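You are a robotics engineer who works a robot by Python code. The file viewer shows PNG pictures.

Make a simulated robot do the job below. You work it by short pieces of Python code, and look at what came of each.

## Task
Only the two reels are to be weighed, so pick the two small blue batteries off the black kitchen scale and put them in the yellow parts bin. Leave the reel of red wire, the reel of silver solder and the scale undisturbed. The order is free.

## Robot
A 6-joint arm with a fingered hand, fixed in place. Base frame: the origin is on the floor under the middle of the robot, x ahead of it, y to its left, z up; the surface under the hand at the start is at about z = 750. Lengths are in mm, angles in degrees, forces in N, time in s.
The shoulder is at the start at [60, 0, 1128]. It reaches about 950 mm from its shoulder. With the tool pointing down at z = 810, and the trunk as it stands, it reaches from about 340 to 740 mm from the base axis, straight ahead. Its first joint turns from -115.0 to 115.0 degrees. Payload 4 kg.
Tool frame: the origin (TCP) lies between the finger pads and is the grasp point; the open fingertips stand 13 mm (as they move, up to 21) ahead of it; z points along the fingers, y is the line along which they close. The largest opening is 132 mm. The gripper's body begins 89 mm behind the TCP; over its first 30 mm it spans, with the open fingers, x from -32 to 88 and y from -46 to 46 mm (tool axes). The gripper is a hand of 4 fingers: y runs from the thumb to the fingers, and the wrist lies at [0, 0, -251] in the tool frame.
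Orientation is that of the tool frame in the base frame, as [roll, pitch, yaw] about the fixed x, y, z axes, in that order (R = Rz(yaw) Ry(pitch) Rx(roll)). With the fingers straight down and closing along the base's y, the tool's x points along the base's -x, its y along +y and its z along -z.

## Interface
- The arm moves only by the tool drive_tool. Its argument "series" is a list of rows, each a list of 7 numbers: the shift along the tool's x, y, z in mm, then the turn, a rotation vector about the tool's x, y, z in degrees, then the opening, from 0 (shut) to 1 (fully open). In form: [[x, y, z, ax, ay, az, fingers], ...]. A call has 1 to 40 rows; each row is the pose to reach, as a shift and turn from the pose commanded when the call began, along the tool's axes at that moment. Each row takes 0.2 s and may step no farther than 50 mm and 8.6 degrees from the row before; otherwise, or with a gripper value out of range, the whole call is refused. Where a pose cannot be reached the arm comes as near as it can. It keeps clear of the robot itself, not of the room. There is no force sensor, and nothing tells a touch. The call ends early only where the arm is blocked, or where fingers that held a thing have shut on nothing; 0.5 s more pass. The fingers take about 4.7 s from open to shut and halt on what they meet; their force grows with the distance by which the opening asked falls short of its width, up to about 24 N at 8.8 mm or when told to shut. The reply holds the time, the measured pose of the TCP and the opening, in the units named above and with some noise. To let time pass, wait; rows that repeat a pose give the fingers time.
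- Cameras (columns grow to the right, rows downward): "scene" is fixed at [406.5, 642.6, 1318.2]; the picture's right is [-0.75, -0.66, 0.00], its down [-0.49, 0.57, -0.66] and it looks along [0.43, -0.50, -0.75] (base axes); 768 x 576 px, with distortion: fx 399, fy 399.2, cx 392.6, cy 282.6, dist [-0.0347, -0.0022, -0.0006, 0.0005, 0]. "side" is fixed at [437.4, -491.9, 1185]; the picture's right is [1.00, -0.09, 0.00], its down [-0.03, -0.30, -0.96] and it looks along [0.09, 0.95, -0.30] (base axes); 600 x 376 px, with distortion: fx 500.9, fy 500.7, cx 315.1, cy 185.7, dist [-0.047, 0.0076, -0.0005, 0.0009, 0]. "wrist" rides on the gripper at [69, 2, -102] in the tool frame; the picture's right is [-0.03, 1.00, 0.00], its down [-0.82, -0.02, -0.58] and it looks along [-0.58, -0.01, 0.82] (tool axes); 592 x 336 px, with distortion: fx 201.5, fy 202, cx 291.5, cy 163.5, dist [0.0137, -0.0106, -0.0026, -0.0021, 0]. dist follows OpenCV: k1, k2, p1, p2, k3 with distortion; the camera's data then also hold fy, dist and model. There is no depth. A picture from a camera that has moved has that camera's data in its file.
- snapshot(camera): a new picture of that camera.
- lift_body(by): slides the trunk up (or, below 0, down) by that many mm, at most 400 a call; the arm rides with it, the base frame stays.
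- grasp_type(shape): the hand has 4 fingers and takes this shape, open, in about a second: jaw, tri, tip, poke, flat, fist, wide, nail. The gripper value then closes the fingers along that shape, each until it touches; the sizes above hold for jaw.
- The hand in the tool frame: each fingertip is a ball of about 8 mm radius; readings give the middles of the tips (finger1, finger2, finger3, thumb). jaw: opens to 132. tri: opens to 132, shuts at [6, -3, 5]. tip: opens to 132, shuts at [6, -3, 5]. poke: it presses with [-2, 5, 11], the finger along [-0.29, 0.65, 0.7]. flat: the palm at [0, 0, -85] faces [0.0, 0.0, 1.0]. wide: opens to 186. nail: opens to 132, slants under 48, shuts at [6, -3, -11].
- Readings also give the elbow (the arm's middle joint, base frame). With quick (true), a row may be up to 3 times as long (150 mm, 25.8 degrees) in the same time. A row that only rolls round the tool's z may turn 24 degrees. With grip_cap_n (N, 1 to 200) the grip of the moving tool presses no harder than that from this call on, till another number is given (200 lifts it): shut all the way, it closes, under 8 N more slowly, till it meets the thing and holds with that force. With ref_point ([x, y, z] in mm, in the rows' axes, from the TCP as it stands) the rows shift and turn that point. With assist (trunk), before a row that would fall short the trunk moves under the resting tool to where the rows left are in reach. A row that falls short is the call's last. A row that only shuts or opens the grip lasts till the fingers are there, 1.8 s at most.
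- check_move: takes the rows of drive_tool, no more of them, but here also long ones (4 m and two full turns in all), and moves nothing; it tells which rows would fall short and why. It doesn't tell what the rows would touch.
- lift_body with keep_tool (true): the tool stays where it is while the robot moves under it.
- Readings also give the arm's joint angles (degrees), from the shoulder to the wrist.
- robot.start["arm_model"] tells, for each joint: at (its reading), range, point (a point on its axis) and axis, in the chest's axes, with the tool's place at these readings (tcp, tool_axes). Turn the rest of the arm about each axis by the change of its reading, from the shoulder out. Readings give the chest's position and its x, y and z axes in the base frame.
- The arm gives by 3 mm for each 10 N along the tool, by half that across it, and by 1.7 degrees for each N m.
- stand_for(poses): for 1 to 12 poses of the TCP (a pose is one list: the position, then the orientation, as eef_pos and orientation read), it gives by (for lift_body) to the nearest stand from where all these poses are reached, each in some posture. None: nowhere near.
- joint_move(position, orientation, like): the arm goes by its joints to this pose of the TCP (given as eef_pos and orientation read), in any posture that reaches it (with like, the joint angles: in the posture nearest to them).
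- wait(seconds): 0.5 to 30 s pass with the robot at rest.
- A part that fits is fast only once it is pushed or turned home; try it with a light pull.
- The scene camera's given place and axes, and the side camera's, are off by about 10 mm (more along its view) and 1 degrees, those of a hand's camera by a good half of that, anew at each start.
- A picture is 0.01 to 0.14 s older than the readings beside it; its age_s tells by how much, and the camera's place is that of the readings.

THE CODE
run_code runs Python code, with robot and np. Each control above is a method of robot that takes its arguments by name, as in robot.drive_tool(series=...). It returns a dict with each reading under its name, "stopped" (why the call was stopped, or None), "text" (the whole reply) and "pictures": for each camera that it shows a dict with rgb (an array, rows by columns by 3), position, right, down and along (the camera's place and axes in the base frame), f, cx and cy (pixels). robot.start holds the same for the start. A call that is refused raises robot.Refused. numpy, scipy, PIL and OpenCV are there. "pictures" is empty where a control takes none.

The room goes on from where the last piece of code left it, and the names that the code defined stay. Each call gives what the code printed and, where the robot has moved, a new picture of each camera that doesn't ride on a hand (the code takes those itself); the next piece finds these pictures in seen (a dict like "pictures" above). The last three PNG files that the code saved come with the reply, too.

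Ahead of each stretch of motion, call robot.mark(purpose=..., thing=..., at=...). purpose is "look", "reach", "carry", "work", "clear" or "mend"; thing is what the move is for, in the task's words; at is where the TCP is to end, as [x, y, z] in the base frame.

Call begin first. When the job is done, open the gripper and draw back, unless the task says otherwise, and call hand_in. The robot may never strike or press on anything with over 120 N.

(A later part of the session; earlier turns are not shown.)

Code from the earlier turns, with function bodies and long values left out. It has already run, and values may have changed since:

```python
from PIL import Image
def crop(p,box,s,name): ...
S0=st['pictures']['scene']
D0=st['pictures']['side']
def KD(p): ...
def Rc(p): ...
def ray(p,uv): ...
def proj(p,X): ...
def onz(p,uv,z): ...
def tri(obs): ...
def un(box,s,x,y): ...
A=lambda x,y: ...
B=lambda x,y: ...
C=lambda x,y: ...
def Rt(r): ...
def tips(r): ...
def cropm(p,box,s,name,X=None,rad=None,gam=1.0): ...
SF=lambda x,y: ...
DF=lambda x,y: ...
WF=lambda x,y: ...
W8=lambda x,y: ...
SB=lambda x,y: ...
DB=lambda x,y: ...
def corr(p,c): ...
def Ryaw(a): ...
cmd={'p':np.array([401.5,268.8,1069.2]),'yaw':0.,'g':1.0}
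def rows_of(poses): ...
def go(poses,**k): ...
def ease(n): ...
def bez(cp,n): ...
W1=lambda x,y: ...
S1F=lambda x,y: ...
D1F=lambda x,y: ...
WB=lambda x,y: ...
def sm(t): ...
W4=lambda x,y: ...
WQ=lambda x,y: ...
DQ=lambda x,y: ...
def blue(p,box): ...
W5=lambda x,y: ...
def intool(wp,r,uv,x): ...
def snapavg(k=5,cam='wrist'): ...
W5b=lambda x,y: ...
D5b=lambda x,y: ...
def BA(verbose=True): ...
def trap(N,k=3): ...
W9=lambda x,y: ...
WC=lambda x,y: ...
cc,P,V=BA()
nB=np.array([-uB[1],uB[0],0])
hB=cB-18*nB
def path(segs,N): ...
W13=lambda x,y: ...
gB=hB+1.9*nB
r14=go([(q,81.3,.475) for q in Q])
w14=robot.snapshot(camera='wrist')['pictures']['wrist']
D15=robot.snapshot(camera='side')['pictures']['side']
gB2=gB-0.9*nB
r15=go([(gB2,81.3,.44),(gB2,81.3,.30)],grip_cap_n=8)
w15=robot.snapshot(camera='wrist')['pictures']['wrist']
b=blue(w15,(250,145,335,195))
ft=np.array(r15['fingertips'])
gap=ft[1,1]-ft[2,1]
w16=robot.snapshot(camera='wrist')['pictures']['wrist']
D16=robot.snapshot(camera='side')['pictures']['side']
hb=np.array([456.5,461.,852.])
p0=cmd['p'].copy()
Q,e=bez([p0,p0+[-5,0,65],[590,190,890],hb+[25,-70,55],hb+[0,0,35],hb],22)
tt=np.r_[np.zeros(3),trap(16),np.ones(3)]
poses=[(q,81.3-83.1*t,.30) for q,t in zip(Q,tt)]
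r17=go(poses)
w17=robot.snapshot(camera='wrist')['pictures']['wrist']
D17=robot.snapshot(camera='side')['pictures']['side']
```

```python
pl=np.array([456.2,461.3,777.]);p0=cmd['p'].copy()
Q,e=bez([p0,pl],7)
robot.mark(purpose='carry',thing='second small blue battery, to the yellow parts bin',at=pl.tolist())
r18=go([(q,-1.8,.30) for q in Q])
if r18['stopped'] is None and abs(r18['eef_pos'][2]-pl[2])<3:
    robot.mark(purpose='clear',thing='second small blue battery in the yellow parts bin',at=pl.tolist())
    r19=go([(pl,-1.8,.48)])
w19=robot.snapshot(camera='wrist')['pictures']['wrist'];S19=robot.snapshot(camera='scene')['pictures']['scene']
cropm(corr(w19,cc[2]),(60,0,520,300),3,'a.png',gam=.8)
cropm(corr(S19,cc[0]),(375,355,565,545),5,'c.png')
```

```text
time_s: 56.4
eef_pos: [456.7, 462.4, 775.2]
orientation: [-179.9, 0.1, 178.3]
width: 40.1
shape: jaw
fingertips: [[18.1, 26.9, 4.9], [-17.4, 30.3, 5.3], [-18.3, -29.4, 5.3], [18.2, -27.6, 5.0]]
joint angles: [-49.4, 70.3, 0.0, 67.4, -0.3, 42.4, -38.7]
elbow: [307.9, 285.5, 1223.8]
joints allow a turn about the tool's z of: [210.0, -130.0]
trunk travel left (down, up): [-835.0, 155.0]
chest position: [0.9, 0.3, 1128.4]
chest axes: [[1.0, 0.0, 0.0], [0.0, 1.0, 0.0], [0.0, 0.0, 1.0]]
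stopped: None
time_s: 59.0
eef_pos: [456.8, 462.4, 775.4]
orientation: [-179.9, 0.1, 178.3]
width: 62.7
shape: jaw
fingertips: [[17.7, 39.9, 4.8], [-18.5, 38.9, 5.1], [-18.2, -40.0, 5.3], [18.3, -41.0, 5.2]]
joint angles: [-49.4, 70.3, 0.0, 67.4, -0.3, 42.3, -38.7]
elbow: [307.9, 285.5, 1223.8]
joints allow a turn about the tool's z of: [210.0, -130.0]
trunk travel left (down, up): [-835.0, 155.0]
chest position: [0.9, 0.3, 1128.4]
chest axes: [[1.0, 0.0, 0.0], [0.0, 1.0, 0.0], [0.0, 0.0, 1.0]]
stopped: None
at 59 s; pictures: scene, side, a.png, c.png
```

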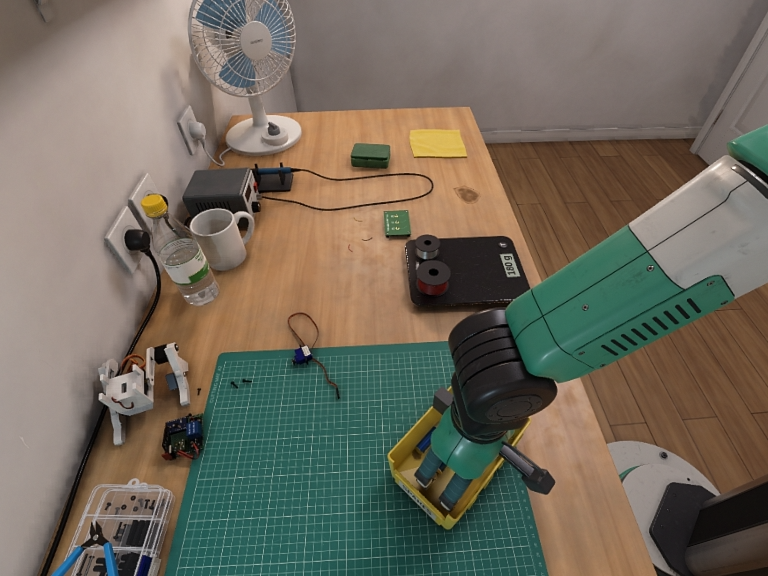

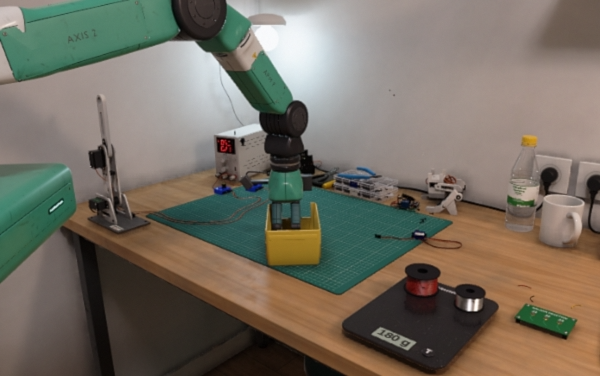

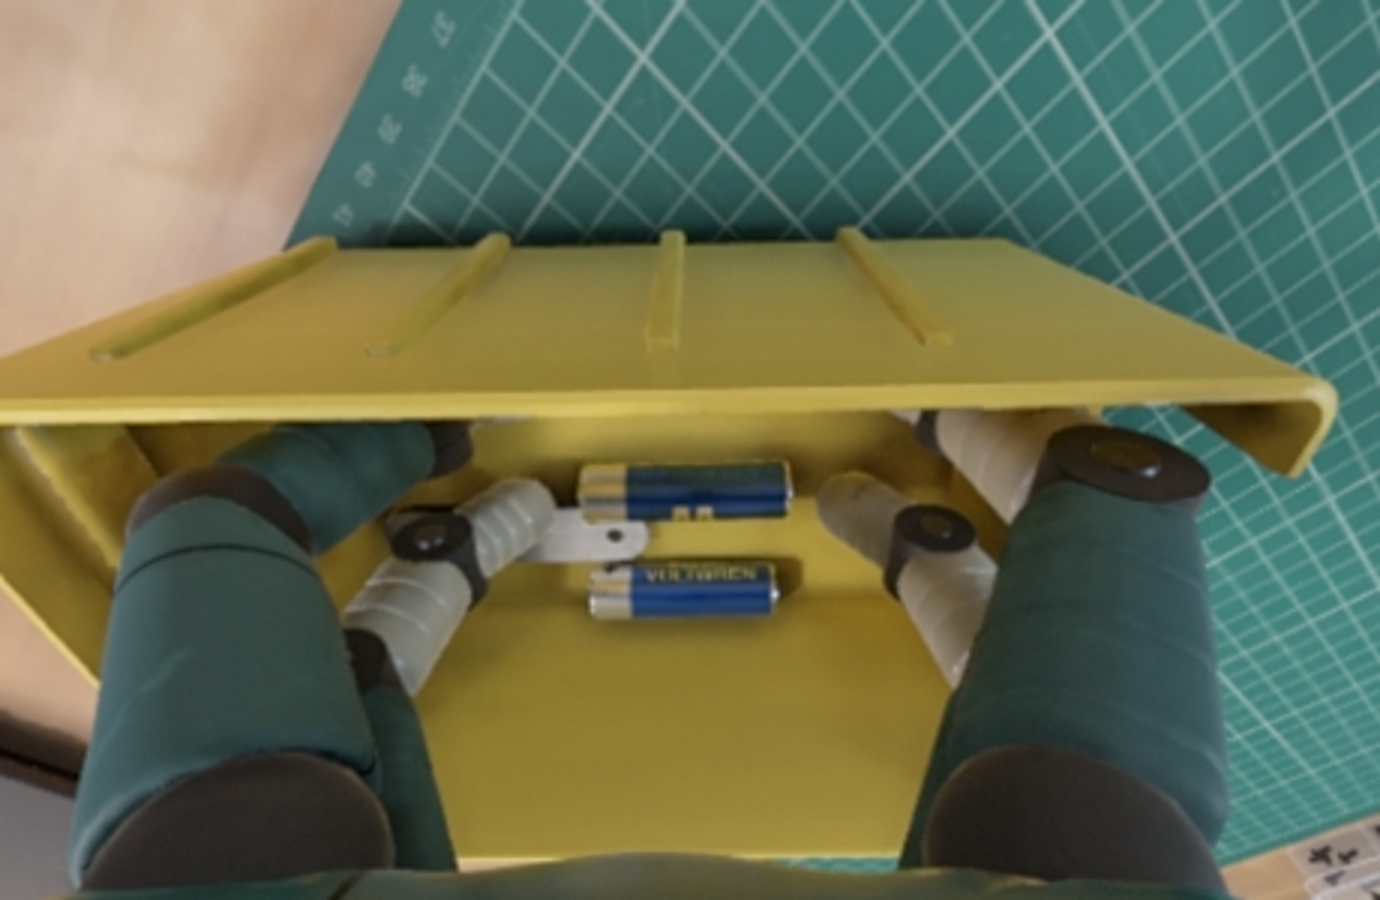

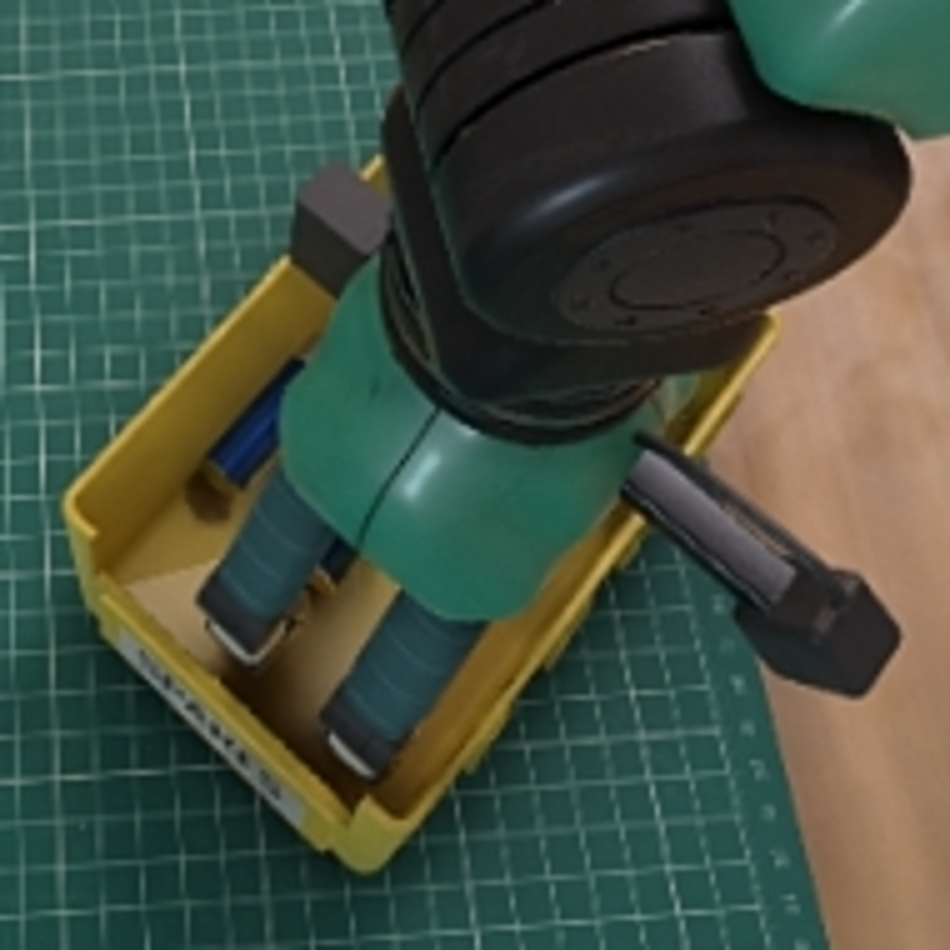

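```python
p0=cmd['p'].copy();p1=p0+[0,0,80];pe=np.array([420.,340.,985.])
Q,e=path([[p0,p1],[p1,p1+[0,0,70],pe]],18)
poses=[];g=.48
for q in Q:
    if q[2]>862:g=min(1,g+.05)
    poses.append((q,-1.8,g))
poses[-1]=(poses[-1][0],-1.8,1.)
robot.mark(purpose='clear',thing='yellow parts bin',at=pe.tolist())
r20=go(poses)
Sf=robot.snapshot(camera='scene')['pictures']['scene'];Df=robot.snapshot(camera='side')['pictures']['side']
def pair(a,b,box,s,name):
    ims=[Image.fromarray(np.asarray(p['rgb']).astype(np.uint8)).crop(box) for p in(a,b)]
    im=Image.fromarray(np.hstack([np.asarray(i) for i in ims]));im.resize((im.width*s,im.height*s),Image.BICUBIC).save(name)
pair(S0,Sf,(375,355,545,540),4,'a.png');pair(S0,Sf,(395,220,545,320),5,'b.png');pair(D0,Df,(335,250,510,376),4,'c.png')
```

```text
time_s: 62.9
eef_pos: [419.6, 339.6, 985.1]
orientation: [-179.9, 0.2, 178.3]
width: 132.1
shape: jaw
fingertips: [[17.6, 74.1, 5.5], [-18.1, 73.7, 5.5], [-18.3, -73.4, 5.6], [18.1, -74.9, 5.4]]
joint angles: [-43.5, 35.5, 0.0, 99.8, -0.2, 44.7, -44.7]
elbow: [246.7, 178.9, 1424.8]
joints allow a turn about the tool's z of: [210.0, -120.0]
trunk travel left (down, up): [-835.0, 155.0]
chest position: [0.9, 0.3, 1128.4]
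chest axes: [[1.0, 0.0, 0.0], [0.0, 1.0, 0.0], [0.0, 0.0, 1.0]]
stopped: None
at 63 s; pictures: scene, side, a.png, b.png, c.png
```

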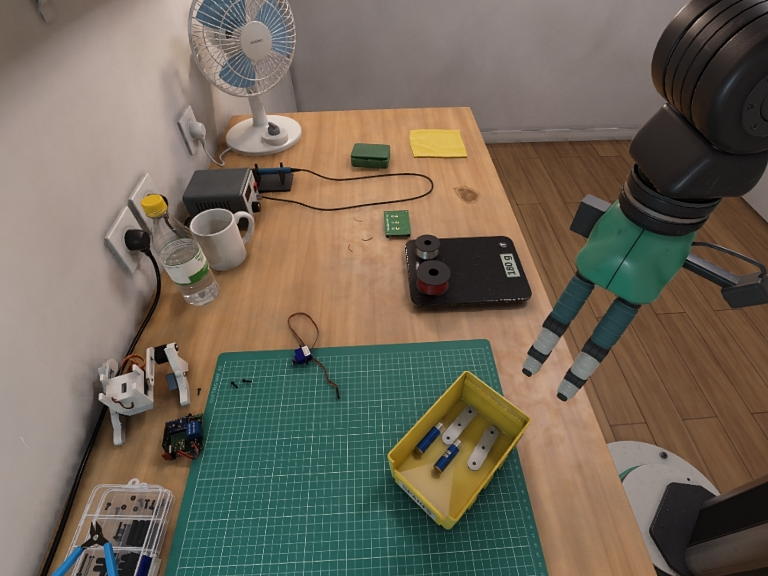

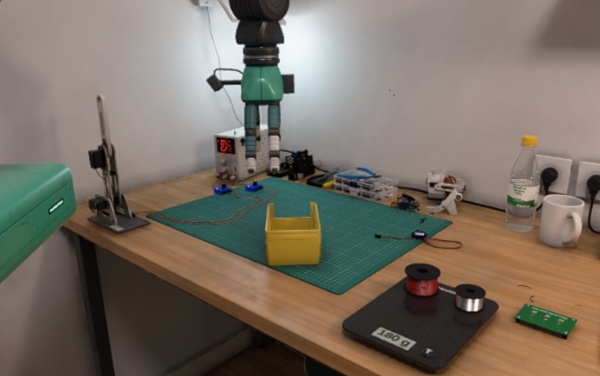

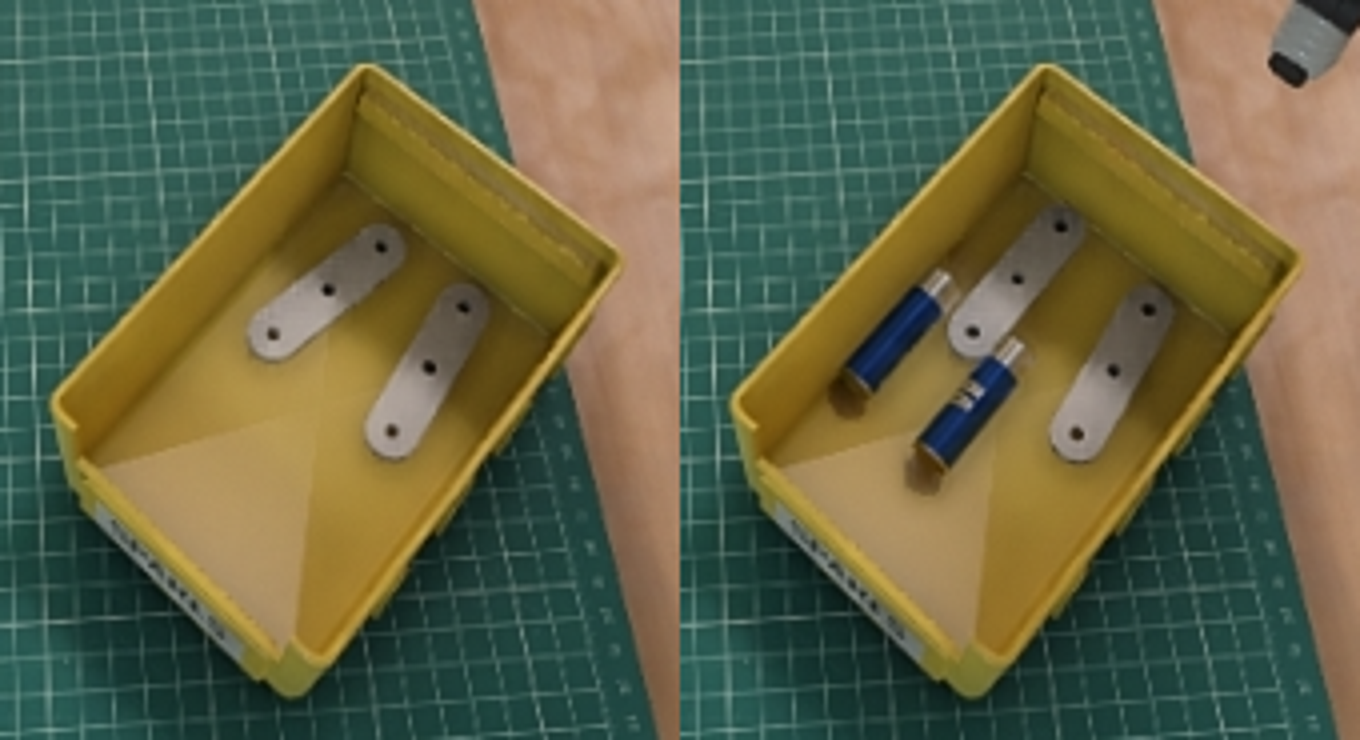

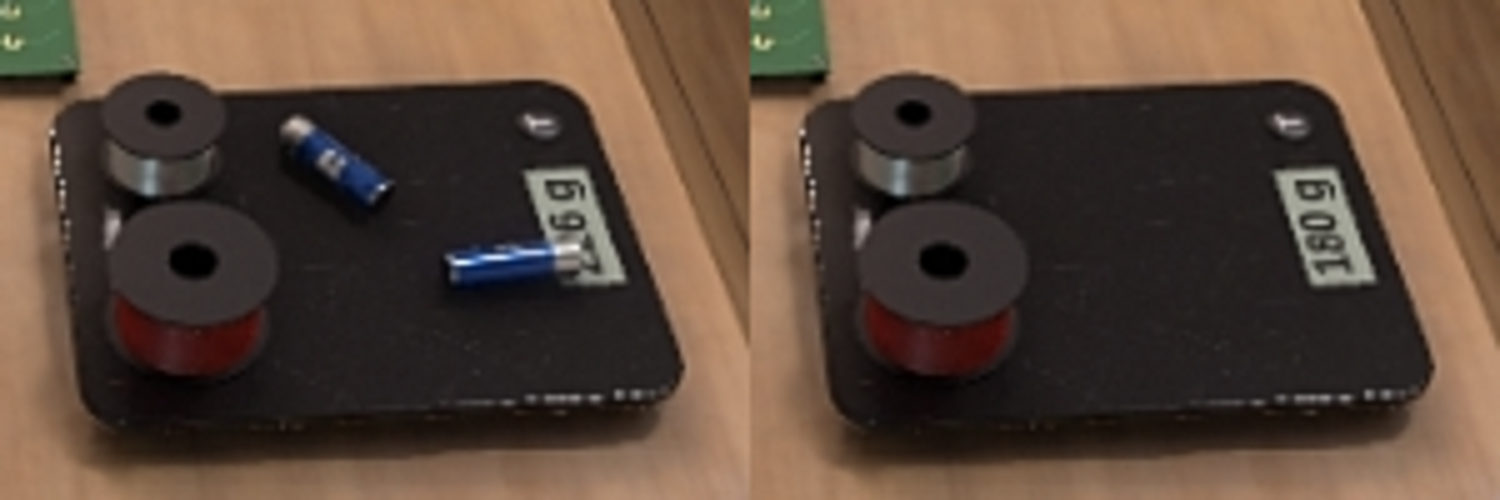

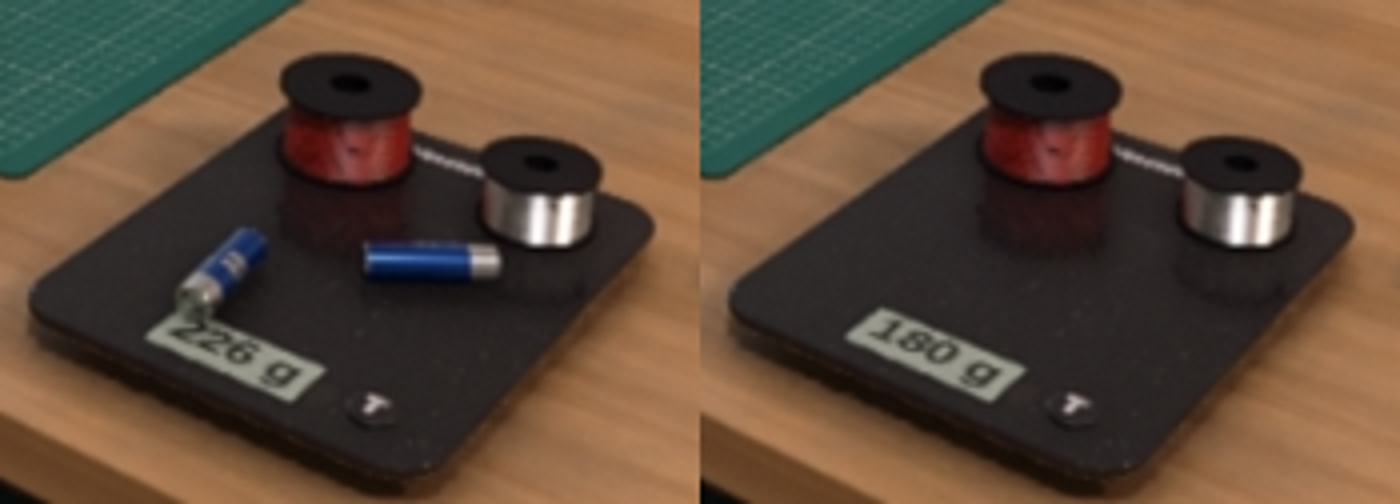

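Request:
hand_in()

```text
Handed in.
```

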